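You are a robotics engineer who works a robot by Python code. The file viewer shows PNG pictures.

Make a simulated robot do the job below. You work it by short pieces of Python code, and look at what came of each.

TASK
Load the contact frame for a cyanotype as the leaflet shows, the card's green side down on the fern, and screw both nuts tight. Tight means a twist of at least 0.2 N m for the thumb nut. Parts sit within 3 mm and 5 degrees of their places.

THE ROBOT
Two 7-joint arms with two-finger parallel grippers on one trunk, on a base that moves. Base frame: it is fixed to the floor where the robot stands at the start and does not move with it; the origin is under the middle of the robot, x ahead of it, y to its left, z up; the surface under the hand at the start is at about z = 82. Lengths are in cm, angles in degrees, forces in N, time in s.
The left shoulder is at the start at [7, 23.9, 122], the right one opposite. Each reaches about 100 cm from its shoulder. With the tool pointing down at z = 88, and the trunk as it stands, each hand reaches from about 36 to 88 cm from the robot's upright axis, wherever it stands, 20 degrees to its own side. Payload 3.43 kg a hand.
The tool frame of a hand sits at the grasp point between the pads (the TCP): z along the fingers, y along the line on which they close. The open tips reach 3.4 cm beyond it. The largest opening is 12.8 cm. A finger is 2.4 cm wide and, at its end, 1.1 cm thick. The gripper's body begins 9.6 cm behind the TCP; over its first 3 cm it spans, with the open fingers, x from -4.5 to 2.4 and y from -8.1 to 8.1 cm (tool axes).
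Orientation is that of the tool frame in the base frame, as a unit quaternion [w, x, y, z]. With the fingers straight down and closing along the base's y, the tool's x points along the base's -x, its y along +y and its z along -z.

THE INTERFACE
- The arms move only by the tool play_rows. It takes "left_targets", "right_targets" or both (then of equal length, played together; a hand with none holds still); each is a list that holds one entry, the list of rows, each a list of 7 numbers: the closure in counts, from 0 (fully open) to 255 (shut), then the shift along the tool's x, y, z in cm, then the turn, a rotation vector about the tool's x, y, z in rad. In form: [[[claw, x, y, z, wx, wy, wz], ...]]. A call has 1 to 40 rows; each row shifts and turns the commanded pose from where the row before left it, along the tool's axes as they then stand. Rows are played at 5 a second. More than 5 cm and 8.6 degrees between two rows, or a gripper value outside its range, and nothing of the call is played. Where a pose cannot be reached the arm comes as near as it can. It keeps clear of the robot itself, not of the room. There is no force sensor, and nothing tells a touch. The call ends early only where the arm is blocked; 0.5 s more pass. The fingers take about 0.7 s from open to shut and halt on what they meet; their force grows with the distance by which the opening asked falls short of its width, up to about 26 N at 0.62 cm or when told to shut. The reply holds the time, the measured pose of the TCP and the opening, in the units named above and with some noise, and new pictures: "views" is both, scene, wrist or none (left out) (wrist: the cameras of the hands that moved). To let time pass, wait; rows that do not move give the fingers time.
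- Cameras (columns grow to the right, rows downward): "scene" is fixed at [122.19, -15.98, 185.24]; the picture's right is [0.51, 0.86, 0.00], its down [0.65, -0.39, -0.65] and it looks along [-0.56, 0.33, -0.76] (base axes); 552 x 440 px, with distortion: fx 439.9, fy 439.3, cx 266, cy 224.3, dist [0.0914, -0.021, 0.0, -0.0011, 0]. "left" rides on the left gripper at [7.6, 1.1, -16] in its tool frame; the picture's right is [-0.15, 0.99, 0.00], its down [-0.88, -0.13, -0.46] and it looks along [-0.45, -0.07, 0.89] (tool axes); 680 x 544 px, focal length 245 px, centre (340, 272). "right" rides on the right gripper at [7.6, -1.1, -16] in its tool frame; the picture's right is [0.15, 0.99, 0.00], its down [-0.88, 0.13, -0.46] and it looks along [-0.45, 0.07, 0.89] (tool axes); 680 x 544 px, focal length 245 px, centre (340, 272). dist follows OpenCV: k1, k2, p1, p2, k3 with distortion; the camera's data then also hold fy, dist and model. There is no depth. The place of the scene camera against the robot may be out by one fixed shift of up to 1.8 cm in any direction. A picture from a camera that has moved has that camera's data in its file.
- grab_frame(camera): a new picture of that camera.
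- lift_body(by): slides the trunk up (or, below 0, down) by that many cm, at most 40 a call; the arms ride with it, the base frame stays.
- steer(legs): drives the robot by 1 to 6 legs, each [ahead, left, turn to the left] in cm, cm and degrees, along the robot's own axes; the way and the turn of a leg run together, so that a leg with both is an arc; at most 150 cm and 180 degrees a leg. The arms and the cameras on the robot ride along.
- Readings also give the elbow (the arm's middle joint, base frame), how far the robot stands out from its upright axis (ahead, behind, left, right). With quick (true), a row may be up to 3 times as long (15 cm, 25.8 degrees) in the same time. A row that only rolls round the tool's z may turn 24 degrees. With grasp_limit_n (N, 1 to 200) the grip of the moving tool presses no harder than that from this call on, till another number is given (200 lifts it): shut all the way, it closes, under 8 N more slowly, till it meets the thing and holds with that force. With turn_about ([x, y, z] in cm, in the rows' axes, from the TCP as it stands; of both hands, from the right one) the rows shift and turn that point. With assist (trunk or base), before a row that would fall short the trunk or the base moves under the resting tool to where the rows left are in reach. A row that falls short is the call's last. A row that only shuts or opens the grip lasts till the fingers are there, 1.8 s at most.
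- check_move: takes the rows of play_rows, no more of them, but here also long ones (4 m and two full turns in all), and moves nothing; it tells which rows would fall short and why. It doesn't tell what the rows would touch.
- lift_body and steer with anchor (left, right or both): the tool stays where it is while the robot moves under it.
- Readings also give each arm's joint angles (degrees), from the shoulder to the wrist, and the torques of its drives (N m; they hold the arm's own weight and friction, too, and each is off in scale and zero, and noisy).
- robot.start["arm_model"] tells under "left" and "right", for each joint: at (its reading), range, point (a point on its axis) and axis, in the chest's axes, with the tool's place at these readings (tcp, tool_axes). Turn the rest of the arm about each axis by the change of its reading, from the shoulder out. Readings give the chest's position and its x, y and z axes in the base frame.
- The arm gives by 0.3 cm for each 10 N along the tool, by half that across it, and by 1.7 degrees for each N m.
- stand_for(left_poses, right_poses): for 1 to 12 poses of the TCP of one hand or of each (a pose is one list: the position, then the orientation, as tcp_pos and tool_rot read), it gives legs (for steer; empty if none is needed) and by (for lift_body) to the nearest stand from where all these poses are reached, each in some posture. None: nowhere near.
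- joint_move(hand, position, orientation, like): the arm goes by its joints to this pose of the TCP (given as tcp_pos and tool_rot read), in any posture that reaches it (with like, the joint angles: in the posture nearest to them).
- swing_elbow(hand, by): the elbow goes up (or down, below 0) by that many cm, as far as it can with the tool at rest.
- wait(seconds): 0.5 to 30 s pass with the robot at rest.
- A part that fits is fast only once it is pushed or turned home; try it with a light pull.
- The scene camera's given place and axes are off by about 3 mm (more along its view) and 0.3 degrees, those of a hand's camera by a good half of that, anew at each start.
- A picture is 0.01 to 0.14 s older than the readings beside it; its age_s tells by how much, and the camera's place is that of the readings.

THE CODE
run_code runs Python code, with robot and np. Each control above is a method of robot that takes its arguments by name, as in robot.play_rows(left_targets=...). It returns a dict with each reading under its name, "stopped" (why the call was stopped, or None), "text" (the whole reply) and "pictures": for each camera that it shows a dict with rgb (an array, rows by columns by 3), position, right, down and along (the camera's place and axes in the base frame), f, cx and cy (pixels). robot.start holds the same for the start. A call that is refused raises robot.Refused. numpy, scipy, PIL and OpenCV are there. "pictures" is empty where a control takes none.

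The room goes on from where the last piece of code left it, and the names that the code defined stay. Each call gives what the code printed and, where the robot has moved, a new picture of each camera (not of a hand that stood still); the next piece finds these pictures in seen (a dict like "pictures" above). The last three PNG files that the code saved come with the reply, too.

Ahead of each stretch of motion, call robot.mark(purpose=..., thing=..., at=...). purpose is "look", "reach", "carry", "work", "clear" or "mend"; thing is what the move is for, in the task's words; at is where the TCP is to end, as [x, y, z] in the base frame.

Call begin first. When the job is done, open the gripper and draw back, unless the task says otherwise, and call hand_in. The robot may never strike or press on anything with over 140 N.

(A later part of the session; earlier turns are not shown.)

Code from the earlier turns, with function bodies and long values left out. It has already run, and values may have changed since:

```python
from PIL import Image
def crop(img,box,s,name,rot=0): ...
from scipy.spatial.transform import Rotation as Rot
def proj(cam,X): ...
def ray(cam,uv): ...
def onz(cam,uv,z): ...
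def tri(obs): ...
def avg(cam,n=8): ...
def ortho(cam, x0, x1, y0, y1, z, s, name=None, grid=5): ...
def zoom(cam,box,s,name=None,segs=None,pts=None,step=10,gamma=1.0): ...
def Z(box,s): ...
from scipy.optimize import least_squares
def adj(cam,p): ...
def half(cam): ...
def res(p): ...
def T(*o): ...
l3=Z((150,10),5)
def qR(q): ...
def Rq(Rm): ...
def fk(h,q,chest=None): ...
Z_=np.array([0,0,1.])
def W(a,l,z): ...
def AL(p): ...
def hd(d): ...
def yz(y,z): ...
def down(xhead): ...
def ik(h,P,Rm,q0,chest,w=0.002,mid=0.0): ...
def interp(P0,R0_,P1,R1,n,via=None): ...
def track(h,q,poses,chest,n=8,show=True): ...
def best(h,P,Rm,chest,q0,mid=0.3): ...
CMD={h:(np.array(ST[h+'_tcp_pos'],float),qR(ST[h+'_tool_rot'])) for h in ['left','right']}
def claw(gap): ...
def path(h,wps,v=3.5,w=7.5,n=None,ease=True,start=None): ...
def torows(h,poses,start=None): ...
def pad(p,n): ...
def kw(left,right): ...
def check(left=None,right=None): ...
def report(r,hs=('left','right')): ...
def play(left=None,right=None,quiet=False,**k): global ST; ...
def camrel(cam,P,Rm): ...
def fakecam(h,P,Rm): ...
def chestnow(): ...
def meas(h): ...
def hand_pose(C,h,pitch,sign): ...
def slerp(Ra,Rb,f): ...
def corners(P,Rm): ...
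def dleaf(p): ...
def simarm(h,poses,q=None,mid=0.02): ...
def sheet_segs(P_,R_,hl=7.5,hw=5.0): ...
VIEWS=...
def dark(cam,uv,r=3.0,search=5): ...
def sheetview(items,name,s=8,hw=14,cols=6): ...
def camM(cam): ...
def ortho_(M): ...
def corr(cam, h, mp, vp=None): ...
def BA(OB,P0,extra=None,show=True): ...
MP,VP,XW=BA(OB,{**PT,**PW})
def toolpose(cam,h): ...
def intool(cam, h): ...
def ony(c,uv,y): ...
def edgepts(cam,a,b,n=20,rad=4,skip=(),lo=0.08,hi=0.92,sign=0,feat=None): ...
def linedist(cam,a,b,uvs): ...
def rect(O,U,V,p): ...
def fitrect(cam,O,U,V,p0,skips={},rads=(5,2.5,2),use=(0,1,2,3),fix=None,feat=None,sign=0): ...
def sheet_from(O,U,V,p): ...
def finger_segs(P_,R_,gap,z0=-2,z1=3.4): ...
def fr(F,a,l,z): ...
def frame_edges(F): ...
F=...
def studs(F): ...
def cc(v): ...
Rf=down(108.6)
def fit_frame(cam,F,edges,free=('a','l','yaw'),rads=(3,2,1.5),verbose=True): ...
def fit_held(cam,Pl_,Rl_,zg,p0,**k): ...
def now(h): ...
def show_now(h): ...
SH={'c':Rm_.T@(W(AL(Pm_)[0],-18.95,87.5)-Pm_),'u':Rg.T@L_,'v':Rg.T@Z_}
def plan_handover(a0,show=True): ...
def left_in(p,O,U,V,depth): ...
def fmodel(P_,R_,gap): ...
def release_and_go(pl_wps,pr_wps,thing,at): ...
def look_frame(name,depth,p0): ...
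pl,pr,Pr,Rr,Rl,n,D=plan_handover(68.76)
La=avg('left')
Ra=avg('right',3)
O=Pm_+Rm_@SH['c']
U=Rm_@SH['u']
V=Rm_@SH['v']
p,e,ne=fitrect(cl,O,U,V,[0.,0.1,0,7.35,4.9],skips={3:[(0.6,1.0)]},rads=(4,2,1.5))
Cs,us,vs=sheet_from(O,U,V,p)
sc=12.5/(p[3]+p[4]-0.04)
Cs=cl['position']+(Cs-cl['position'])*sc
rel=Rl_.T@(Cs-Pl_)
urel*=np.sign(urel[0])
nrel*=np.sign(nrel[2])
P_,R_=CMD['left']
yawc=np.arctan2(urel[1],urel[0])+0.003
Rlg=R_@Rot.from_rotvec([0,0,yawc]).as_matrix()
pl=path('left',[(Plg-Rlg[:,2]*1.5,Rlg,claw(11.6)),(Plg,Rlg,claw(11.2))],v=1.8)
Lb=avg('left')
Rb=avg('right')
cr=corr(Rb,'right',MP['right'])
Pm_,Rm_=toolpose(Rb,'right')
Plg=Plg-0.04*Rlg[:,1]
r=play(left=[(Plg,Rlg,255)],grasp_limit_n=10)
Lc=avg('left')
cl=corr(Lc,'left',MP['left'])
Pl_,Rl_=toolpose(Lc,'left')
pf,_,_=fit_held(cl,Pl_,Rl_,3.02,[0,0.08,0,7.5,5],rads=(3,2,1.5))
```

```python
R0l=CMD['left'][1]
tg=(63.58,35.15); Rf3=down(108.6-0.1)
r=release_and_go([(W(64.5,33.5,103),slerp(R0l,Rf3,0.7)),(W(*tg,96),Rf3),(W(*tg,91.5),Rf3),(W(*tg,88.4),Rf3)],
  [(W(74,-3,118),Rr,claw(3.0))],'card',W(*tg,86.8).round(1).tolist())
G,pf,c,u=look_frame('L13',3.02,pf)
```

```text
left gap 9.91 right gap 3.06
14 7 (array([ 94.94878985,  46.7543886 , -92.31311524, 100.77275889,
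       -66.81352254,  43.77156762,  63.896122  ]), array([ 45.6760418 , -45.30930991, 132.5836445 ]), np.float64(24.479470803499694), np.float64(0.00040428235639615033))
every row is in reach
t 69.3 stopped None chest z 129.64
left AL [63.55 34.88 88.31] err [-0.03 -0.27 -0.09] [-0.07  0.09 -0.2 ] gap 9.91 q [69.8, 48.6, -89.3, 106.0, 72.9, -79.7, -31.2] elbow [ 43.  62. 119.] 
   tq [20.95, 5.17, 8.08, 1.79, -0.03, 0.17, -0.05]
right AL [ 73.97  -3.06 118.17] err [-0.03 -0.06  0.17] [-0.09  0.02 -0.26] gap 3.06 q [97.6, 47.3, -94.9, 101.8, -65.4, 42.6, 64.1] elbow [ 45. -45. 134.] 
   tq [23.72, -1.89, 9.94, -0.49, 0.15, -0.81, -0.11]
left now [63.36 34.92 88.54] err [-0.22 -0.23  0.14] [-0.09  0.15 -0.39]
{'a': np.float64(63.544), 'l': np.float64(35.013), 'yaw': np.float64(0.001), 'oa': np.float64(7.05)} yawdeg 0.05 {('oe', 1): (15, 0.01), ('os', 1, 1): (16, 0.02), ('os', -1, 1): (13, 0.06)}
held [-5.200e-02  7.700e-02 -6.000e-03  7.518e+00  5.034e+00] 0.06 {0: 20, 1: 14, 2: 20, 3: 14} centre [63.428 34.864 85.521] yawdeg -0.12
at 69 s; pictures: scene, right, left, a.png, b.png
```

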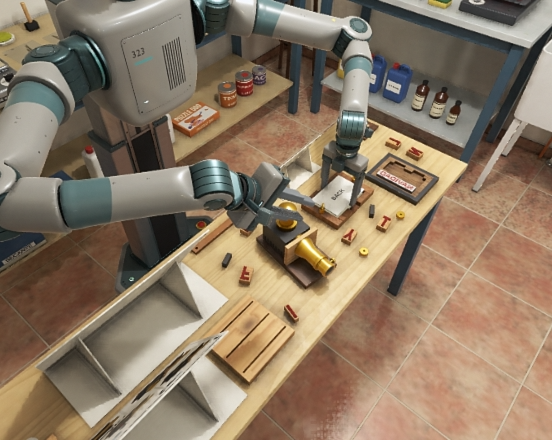

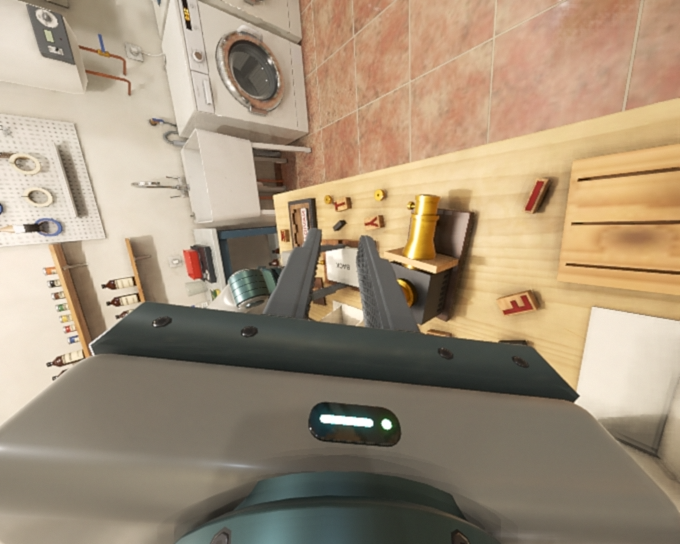

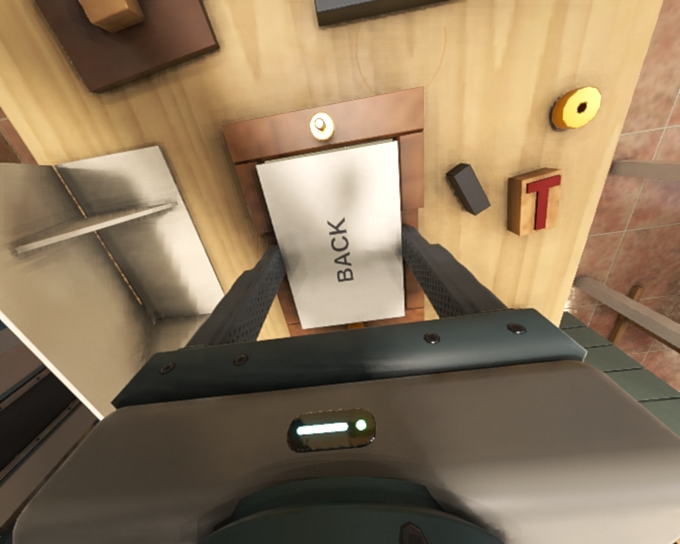

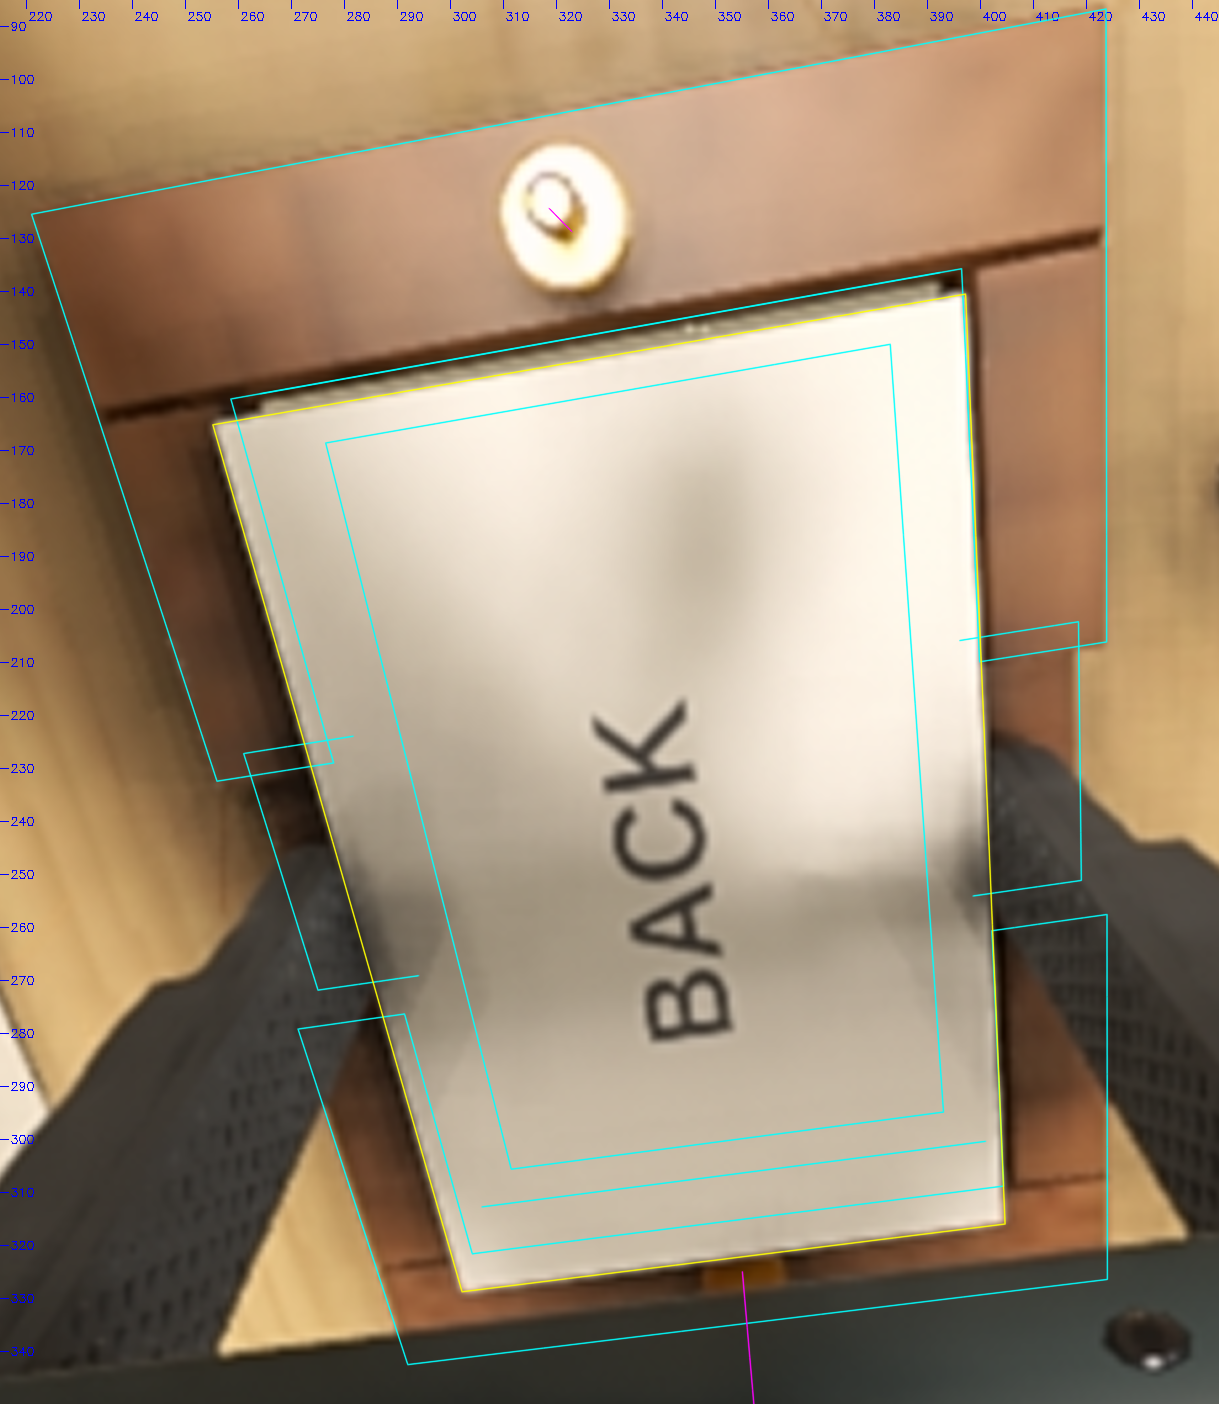

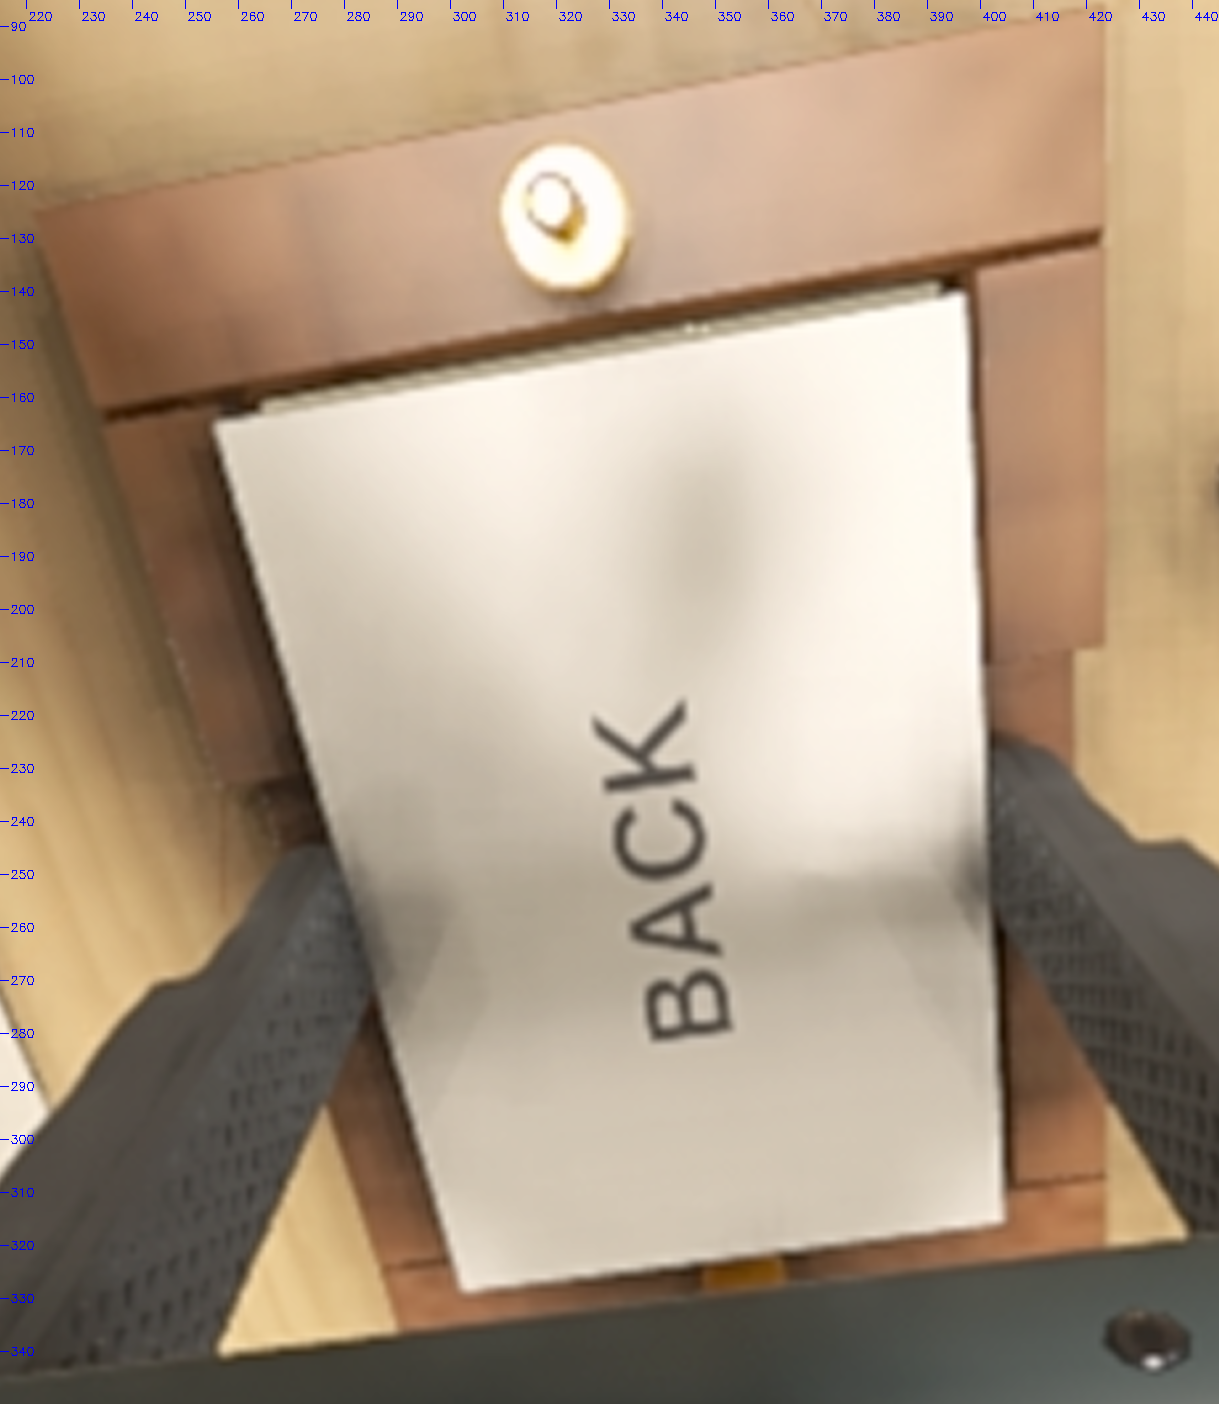

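```python
Rf4=down(108.6+0.1)
pl=path('left',[(W(63.68,35.29,87.9),Rf4),(W(63.66,35.28,86.85),Rf4)],v=0.6)
r=play(left=pl)
G,pf,c,u=look_frame('L14',3.02,pf)
X,e=tri([(cc('L0'),l3(1005,186)),(cc('L6'),np.array([5.,150]))]); print('feliz TL',AL(X).round(1),e)
def backsegs(B):
    u=hd(B['h']);v=np.cross(Z_,u); c=W(B['a'],B['l'],0)
    sg=rect(c+Z_*B['zp'],u,v,[0,0,0,B['hl'],B['hw']])+[(a,b,(255,0,255)) for a,b in rect(c+Z_*B['zk'],u,v,[0,0,0,B['kl'],B['kw']])+rect(c+Z_*B['zp'],u,v,[0,0,0,B['kl'],B['kw']])]
    return sg
B1=dict(a=51.6,l=53.5,h=24.4,hl=5,hw=3.75,kl=1.5,kw=1.5,zp=82.7,zk=84.6)
B2=dict(B1,a=49.3,l=72.1,h=110)
ims=[zoom(cc('L0'),(360,10,460,125),6,segs=backsegs(B1)),zoom(cc('L6'),(70,-5,250,110),6,segs=backsegs(B1))]
im1=np.hstack(ims); ims=[zoom(cc('L1'),(265,110,425,210),6,segs=backsegs(B1)+backsegs(B2)),zoom(cc('R1'),(505,130,625,230),6,segs=backsegs(B1)+backsegs(B2))]
Image.fromarray(np.vstack([im1,np.hstack(ims)])).save('a.png')
```

```text
t 70.6 stopped None chest z 129.64
left AL [63.69 35.25 86.98] err [ 0.03 -0.03  0.13] [-0.41 -0.01 -0.31] gap 9.92 q [68.5, 48.5, -89.5, 104.7, 71.9, -78.1, -32.0] elbow [ 43.  61. 118.] 
   tq [19.53, 5.88, 7.18, 1.48, -0.07, -0.27, -0.06]
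left now [63.45 35.27 86.95] err [-0.21 -0.01  0.1 ] [-0.33 -0.15 -0.45]
{'a': np.float64(63.464), 'l': np.float64(35.097), 'yaw': np.float64(-0.003), 'oa': np.float64(7.009)} yawdeg -0.15 {('oe', 1): (15, -0.03), ('os', 1, 1): (16, -0.01), ('os', -1, 1): (15, 0.03)}
held [-6.000e-02  3.900e-02 -2.000e-03  7.505e+00  5.078e+00] 0.18 {0: 20, 1: 7, 2: 0, 3: 14} centre [63.498 35.19  83.927] yawdeg -0.26
feliz TL [48.3 44.9 95.5] [array([ 0.1, -0.1]), array([0.3, 0.3])]
at 71 s; pictures: scene, left, b.png, a.png
```

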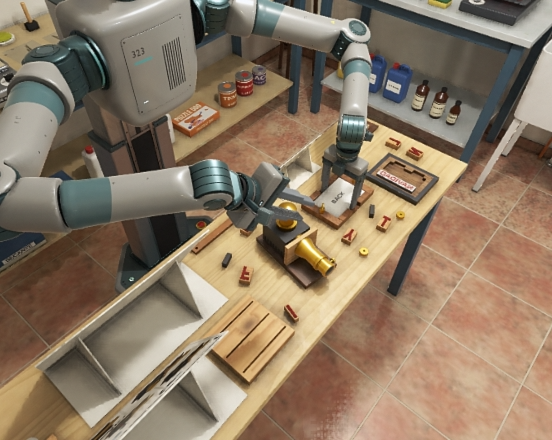

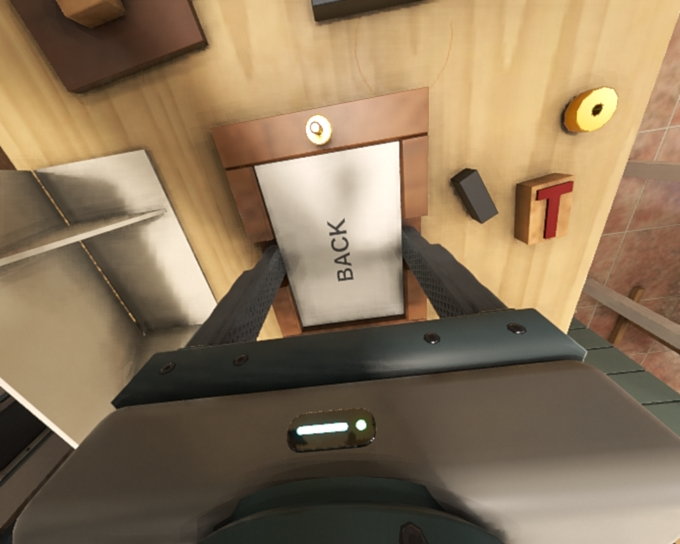

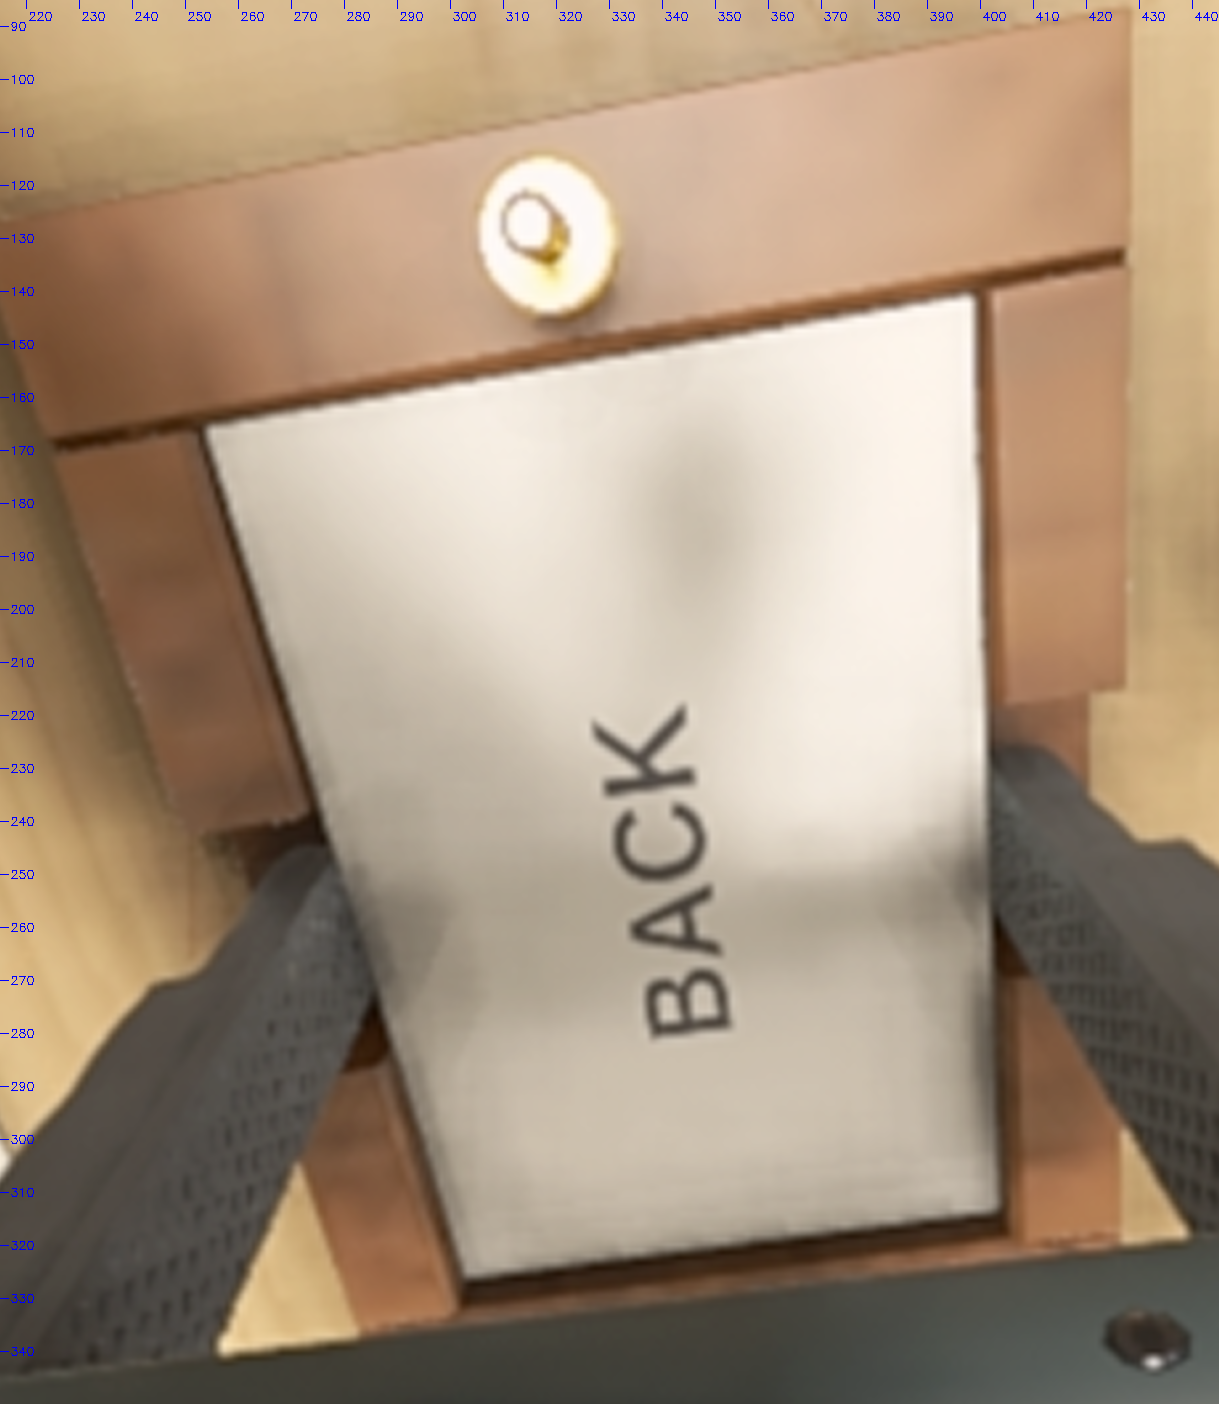

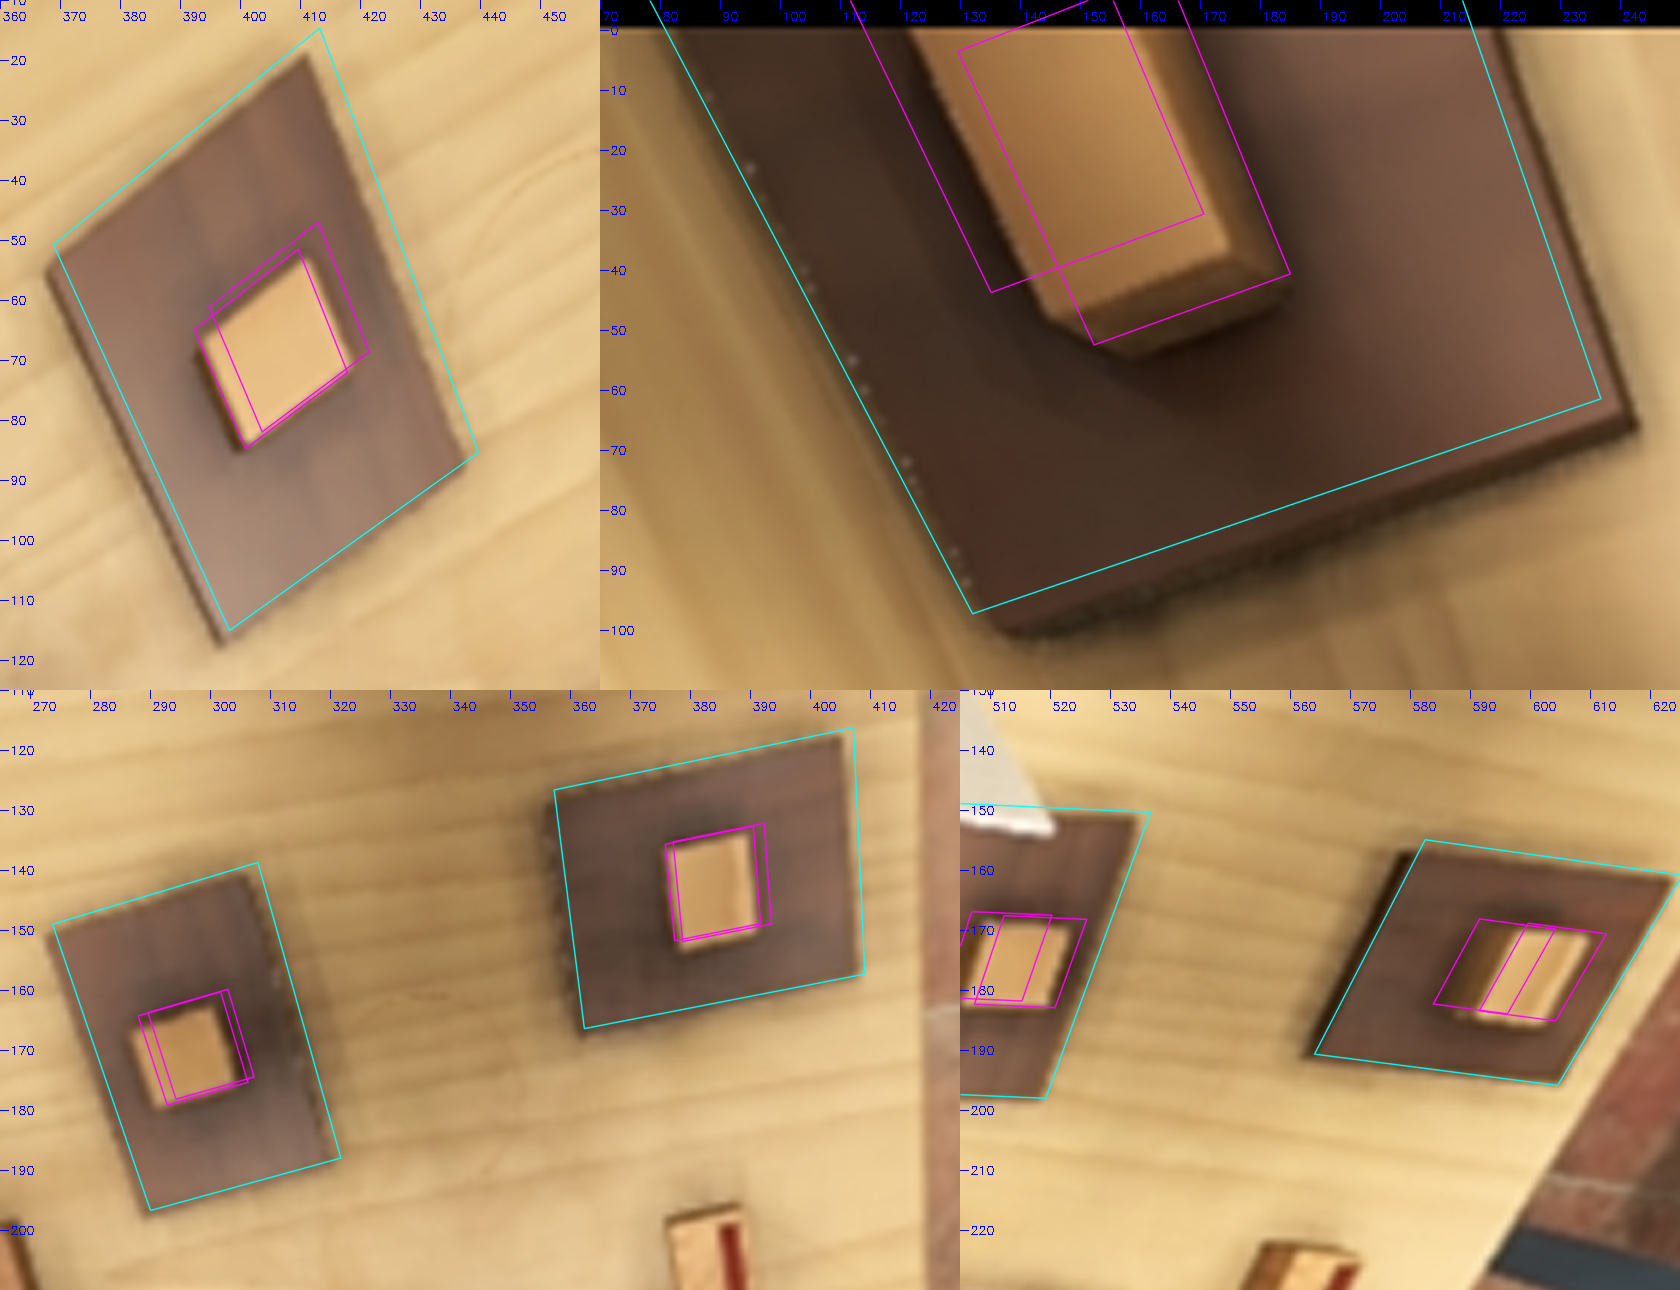

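```python
def rect6(p,hl,hw,P_,R_):
    Rs=R_@Rot.from_rotvec(p[3:6]).as_matrix(); c=P_+R_@p[:3]
    k=[c+a*hl*Rs[:,0]+b*hw*Rs[:,1] for a,b in [(1,1),(1,-1),(-1,-1),(-1,1)]]
    return [(k[i],k[(i+1)%4]) for i in range(4)]
def fit6(cam,P_,R_,p0,hl,hw,skips,rads=(4,2.5,1.5),sign=0,prior=(1,1,1,0.02,0.2,0.1)):
    p=np.array(p0,float)
    for rad in rads:
        E={i:edgepts(cam,*sg,rad=rad,skip=skips.get(i,()),sign=sign) for i,sg in enumerate(rect6(p,hl,hw,P_,R_))}
        f=lambda q: np.concatenate([linedist(cam,*s,E[i]) for i,s in enumerate(rect6(q,hl,hw,P_,R_)) if len(E[i])]+[0.3*(q-p0)/np.array(prior)])
        s=least_squares(f,p,loss='cauchy',f_scale=0.4); p=s.x
    print('fit6',p[:3].round(3),np.degrees(p[3:]).round(2),round(np.median(abs(s.fun)),2),{i:len(E[i]) for i in E}); return p
sk={1:[(0.35,0.65)],3:[(0.35,0.65)]}
for v,p0 in [('L13',[-0.05,0.077,3.0,0,0,-.005]),('L14',[-0.05,0.077,3.0,0,0.05,-.005]),('L12',[-0.2,0.1,3.3,0,0,0]),('L9',[0.05,0.07,3.24,0,0,0])]:
    cl=cc(v); Pl_,Rl_=toolpose(VIEWS[v][1],'left')
    p6=fit6(cl,Pl_,Rl_,p0,7.52,5.02,sk)
    sg=rect6(p6,7.5,5,Pl_,Rl_); G=dict(F); G.update(a=63.55,l=35.05,yaw=0.)
    G=fit_frame(cl,G,{('oe',1):(),('os',1,1):(),('os',-1,1):()},free=('a','l','yaw','oa'),rads=(5,2,1.5),verbose=False)
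    print(v,'corners rel. frame',[(AL(s[0])-[G['a'],G['l'],0]).round(2).tolist() for s in sg])
    if v=='L14': zoom(cl,(215,85,445,350),5.3,'a.png',segs=[(a,b,(255,255,0)) for a,b in sg]+list(frame_edges(G).values()))
```

```text
fit6 [-0.052  0.086  2.991] [ 0.36  0.22 -0.34] 0.06 {0: 19, 1: 14, 2: 20, 3: 14}
L13 corners rel. frame [[4.91, 7.34, 85.52], [-5.09, 7.36, 85.61], [-5.13, -7.64, 85.58], [4.87, -7.66, 85.49]]
fit6 [-0.058  0.08   3.02 ] [ 0.17  3.13 -0.3 ] 0.05 {0: 20, 1: 14, 2: 20, 3: 14}
L14 corners rel. frame [[5.08, 7.58, 84.29], [-4.92, 7.59, 84.29], [-4.93, -7.39, 83.56], [5.07, -7.4, 83.56]]
fit6 [-0.255  0.128  3.359] [ 0.35 -0.07  0.07] 0.04 {0: 20, 1: 14, 2: 20, 3: 14}
L12 corners rel. frame [[4.98, 7.53, 83.26], [-5.02, 7.53, 83.29], [-5.0, -7.47, 83.28], [5.0, -7.47, 83.24]]
fit6 [0.049 0.061 3.323] [ 0.03 -0.24 -0.3 ] 0.05 {0: 20, 1: 14, 2: 20, 3: 14}
L9 corners rel. frame [[5.01, 7.55, 82.98], [-4.99, 7.49, 83.0], [-4.89, -7.51, 83.01], [5.11, -7.45, 83.0]]
at 71 s; pictures: a.png
```

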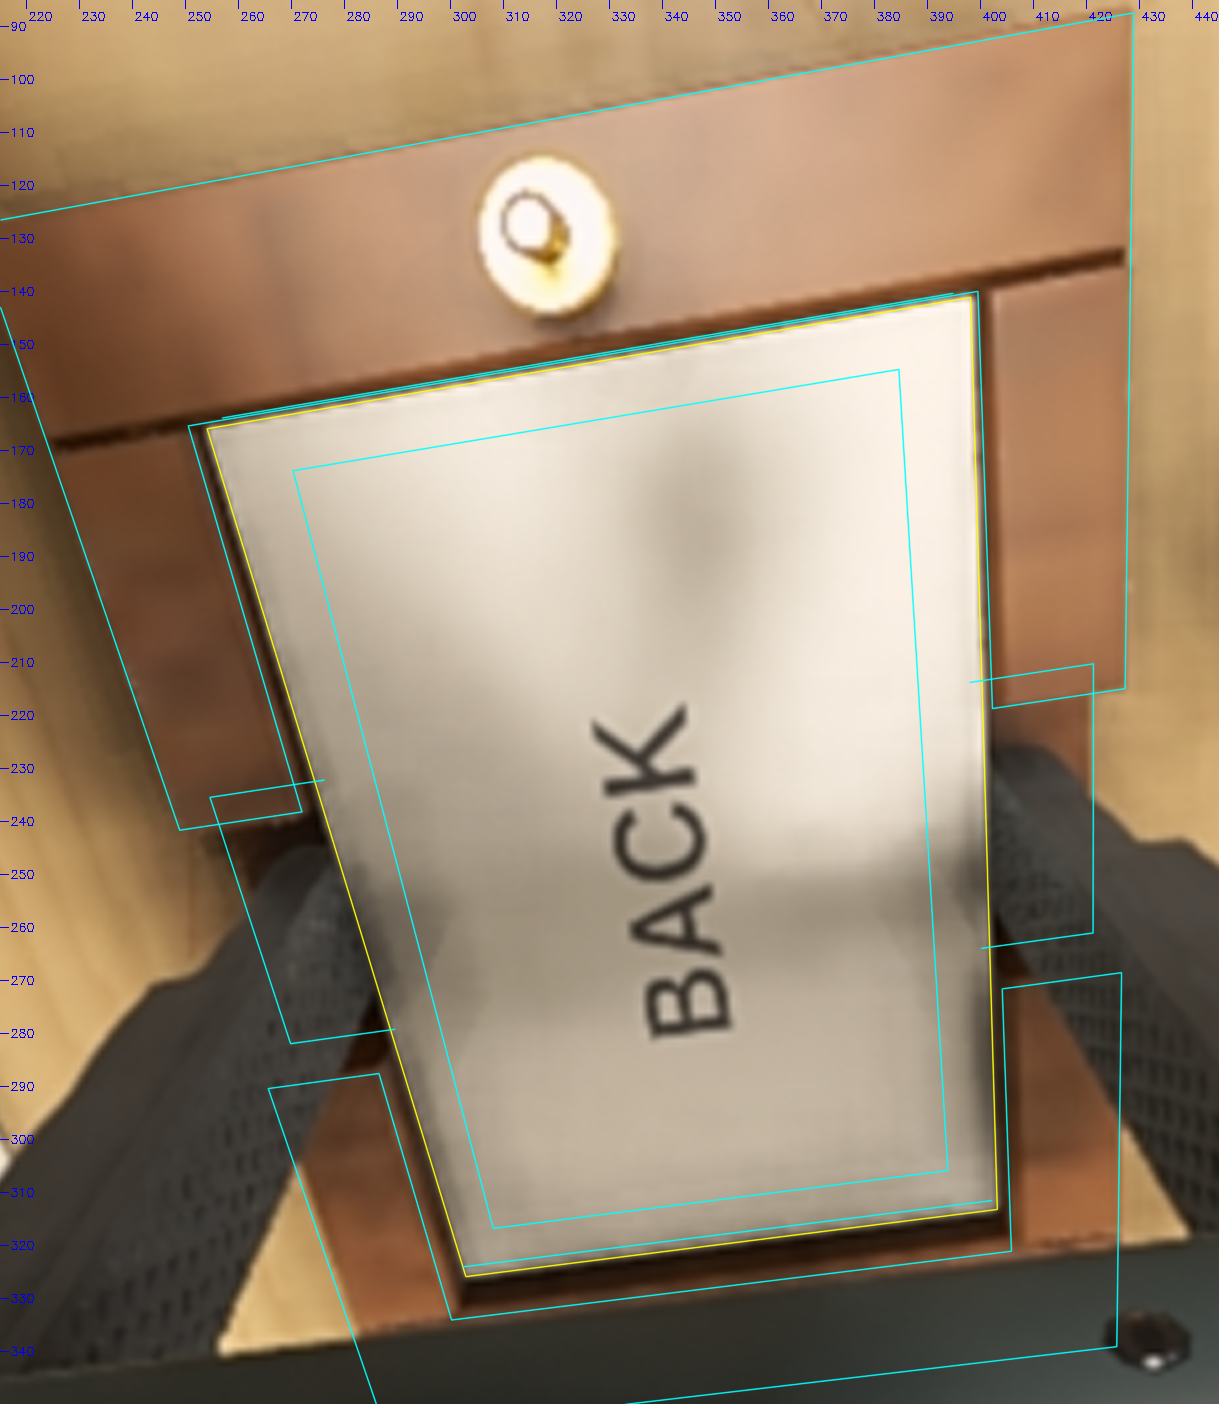

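```python
robot.mark(purpose='mend',thing='card',at=W(63.58,35.1,86.9).round(1).tolist())
r=play(left=[(W(63.58,35.10,86.9),Rf4,255)])
def rel_sheet(name,p0):
    Lx=avg('left'); VIEWS[name]=('left',Lx,1); cl=cc(name); Pl_,Rl_=toolpose(Lx,'left')
    p6=fit6(cl,Pl_,Rl_,p0,7.52,5.02,sk)
    sg=rect6(p6,7.5,5,Pl_,Rl_); G=dict(F); G.update(a=63.55,l=35.05,yaw=0.)
    G=fit_frame(cl,G,{('oe',1):(),('os',1,1):(),('os',-1,1):()},free=('a','l','yaw','oa'),rads=(5,2,1.5))
    print('corners rel. frame',[(AL(s[0])-[G['a'],G['l'],0]).round(2).tolist() for s in sg])
    zoom(cl,(205,80,445,350),5.1,'a.png'); return p6
p6=rel_sheet('L15',[-0.05,0.077,3.0,0,0.05,-.005])
```

```text
t 71.1 stopped None chest z 129.64
left AL [63.56 35.05 86.9 ] err [-0.02 -0.05  0.  ] [-0.09 -0.07 -0.47] gap 9.91 q [68.5, 48.3, -89.6, 104.8, 71.8, -78.4, -31.8] elbow [ 43.  62. 118.] 
   tq [20.77, 4.01, 7.22, 2.11, 0.1, -0.02, 0.01]
fit6 [-0.05   0.089  3.027] [ 0.09  2.86 -0.34] 0.06 {0: 20, 1: 14, 2: 20, 3: 14}
{'a': np.float64(63.573), 'l': np.float64(34.91), 'yaw': np.float64(-0.002), 'oa': np.float64(7.067)} yawdeg -0.13 {('oe', 1): (15, 0.03), ('os', 1, 1): (16, -0.02), ('os', -1, 1): (15, -0.0)}
corners rel. frame [[5.03, 7.5, 84.4], [-4.97, 7.49, 84.4], [-4.97, -7.49, 83.7], [5.03, -7.49, 83.69]]
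at 71 s; pictures: scene, a.png
```

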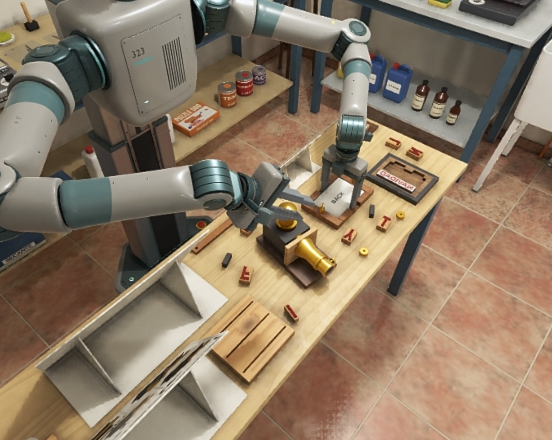

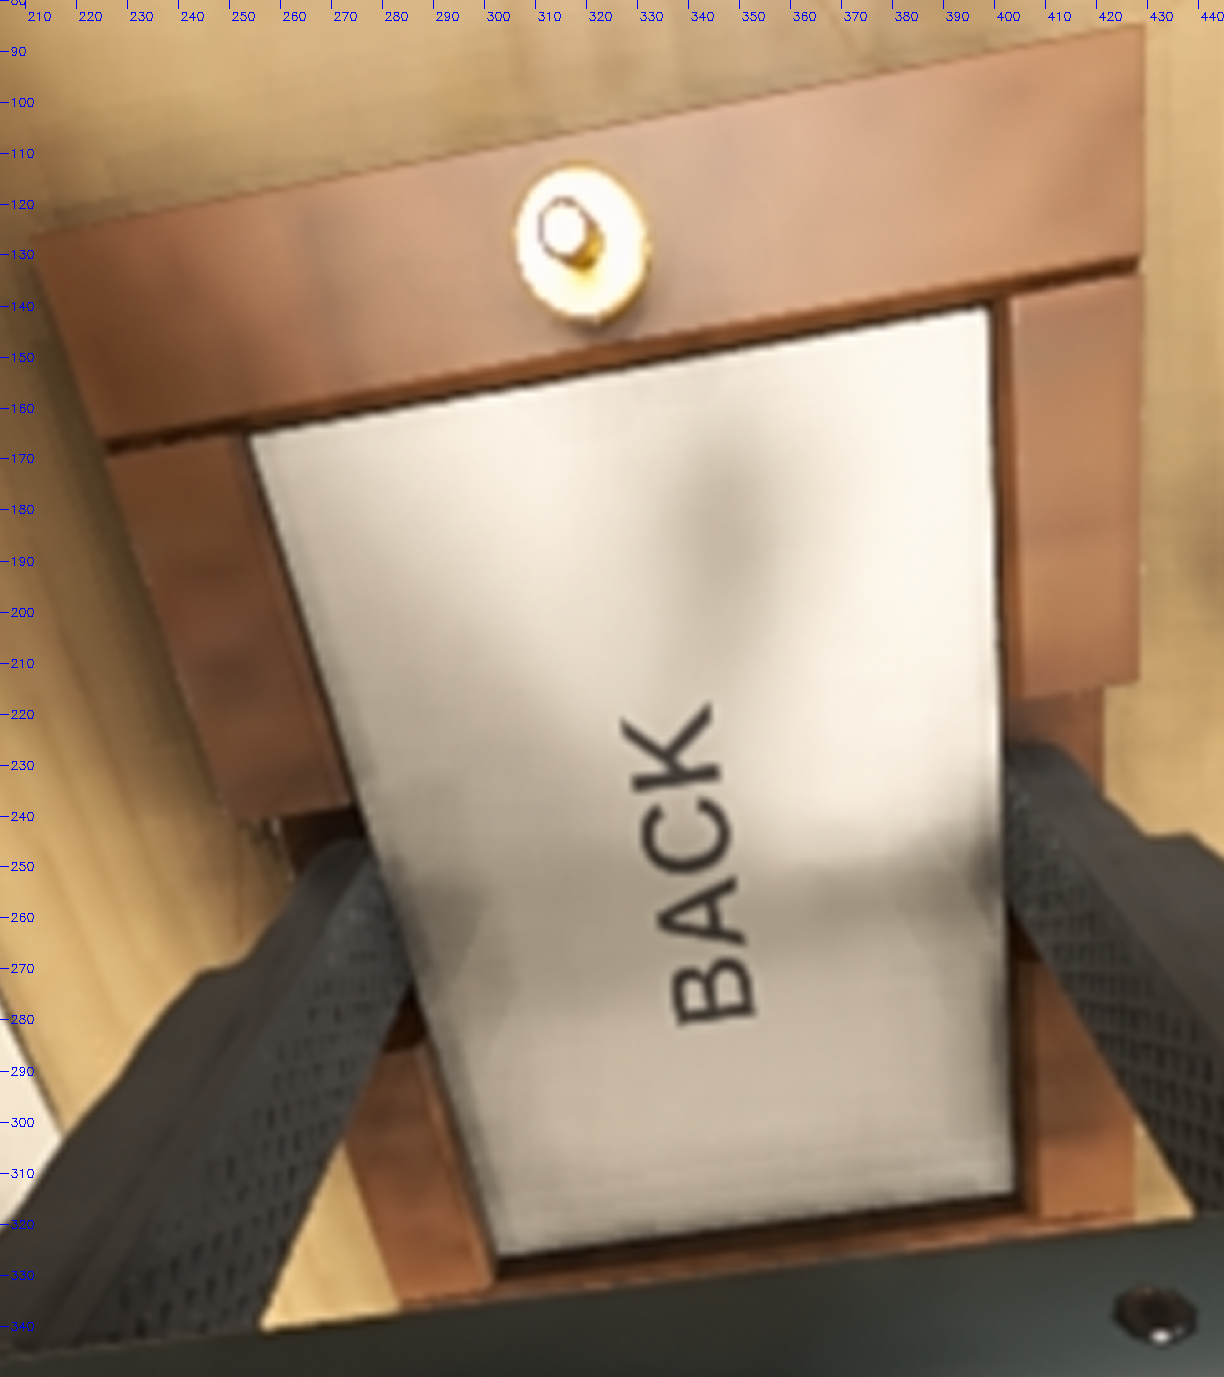

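```python
robot.mark(purpose='clear',thing='card',at=W(63.58,35.1,92).round(1).tolist())
P_,R_=CMD['left']
r=play(left=[(P_,R_,claw(11.0))])
p6=rel_sheet('L16',[-0.05,0.077,3.4,0,0.0,-.005])
```

```text
t 71.7 stopped None chest z 129.64
left AL [63.51 35.04 86.9 ] err [-0.07 -0.06  0.  ] [-0.09 -0.07 -0.47] gap 11.02 q [68.5, 48.3, -89.6, 104.8, 71.9, -78.4, -31.8] elbow [ 43.  62. 118.] 
   tq [20.89, 4.6, 7.82, 2.05, 0.03, 0.05, -0.06]
fit6 [-0.054  0.139  3.401] [-0.17 -0.   -0.41] 0.05 {0: 20, 1: 14, 2: 20, 3: 14}
{'a': np.float64(63.617), 'l': np.float64(34.905), 'yaw': np.float64(0.002), 'oa': np.float64(7.068)} yawdeg 0.11 {('oe', 1): (15, 0.01), ('os', 1, 1): (16, 0.01), ('os', -1, 1): (16, 0.02)}
corners rel. frame [[4.98, 7.51, 83.67], [-5.02, 7.49, 83.64], [-5.0, -7.51, 83.68], [5.0, -7.49, 83.71]]
at 72 s; pictures: scene, left, a.png
```

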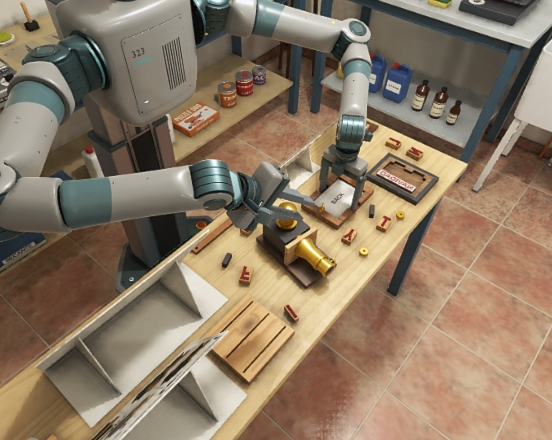

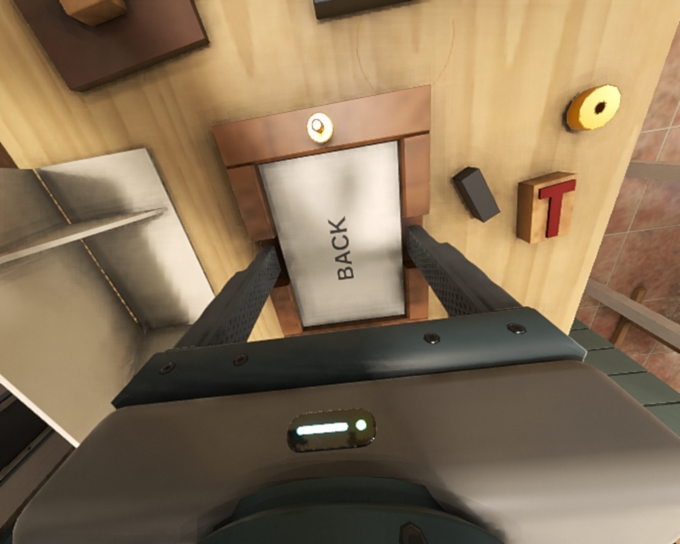

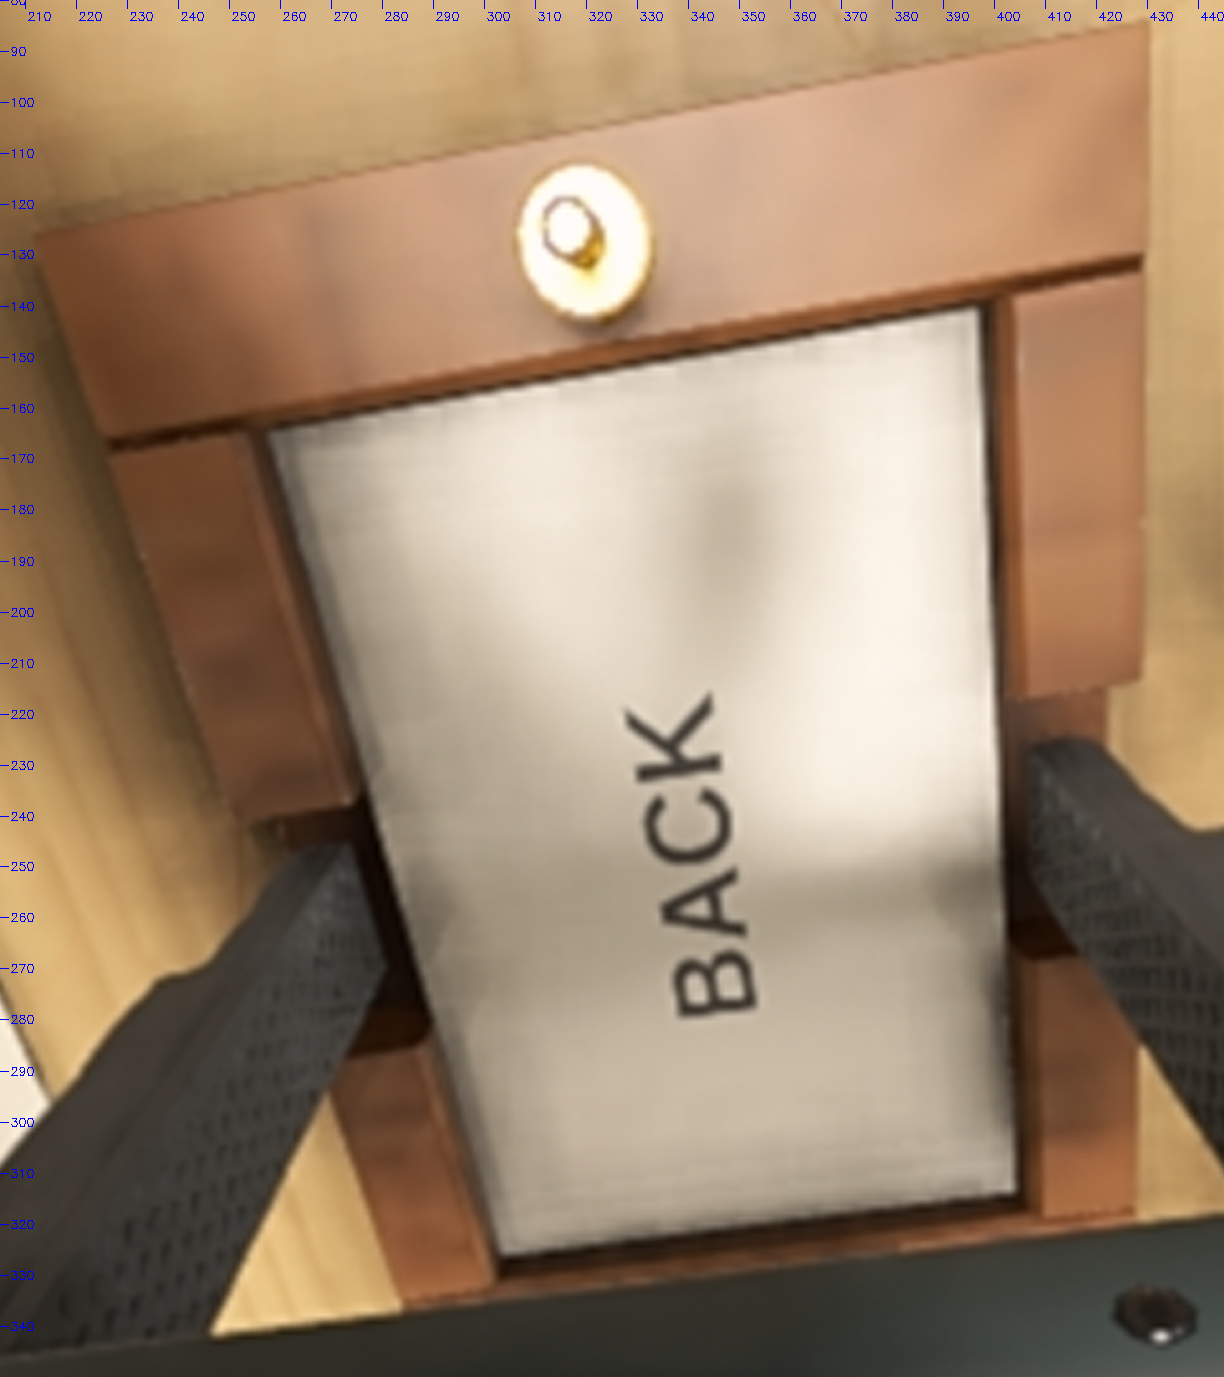

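```python
B1.update(a=51.85,l=53.15,kl=1.2,kw=1.55)
Rb1=down(114.4)
robot.mark(purpose='reach',thing='first back half',at=W(51.85,53.15,86.5).round(1).tolist())
pl=path('left',[(W(63.55,35.3,91.5),Rf,claw(11)),(W(60,45,94.5),slerp(Rf,Rb1,0.5),claw(7)),(W(51.85,53.15,90.5),Rb1,claw(5))],v=3.5)
check(left=pl); print(simarm('left',pl))
r=play(left=pl)
Lx=avg('left'); VIEWS['L17']=('left',Lx,1); cl=cc('L17')
zoom(cl,(240,140,440,320),6,'a.png',segs=backsegs(B1))
zoom(cl,(240,140,440,320),6,'b.png',gamma=0.7)
```

```text
every row is in reach
(array([ 67.11305901,  77.17563558, -89.87933668, 117.6370156 ,
        74.81717492, -72.78284885, -41.17412972]), array([ 26.37700914,  72.61405768, 124.87114401]), np.float64(49.80505630674804), np.float64(7.316620882168502e-05))
t 75.0 stopped None chest z 129.77
left AL [51.82 53.11 90.39] err [-0.03 -0.04 -0.11] [-0.05  0.25 -0.32] gap 5.4 q [65.3, 77.3, -88.0, 118.3, 74.4, -73.3, -41.0] elbow [ 26.  73. 125.] 
   tq [12.37, 8.36, 7.53, 1.5, 0.05, 0.04, -0.07]
at 75 s; pictures: scene, left, a.png, b.png
```

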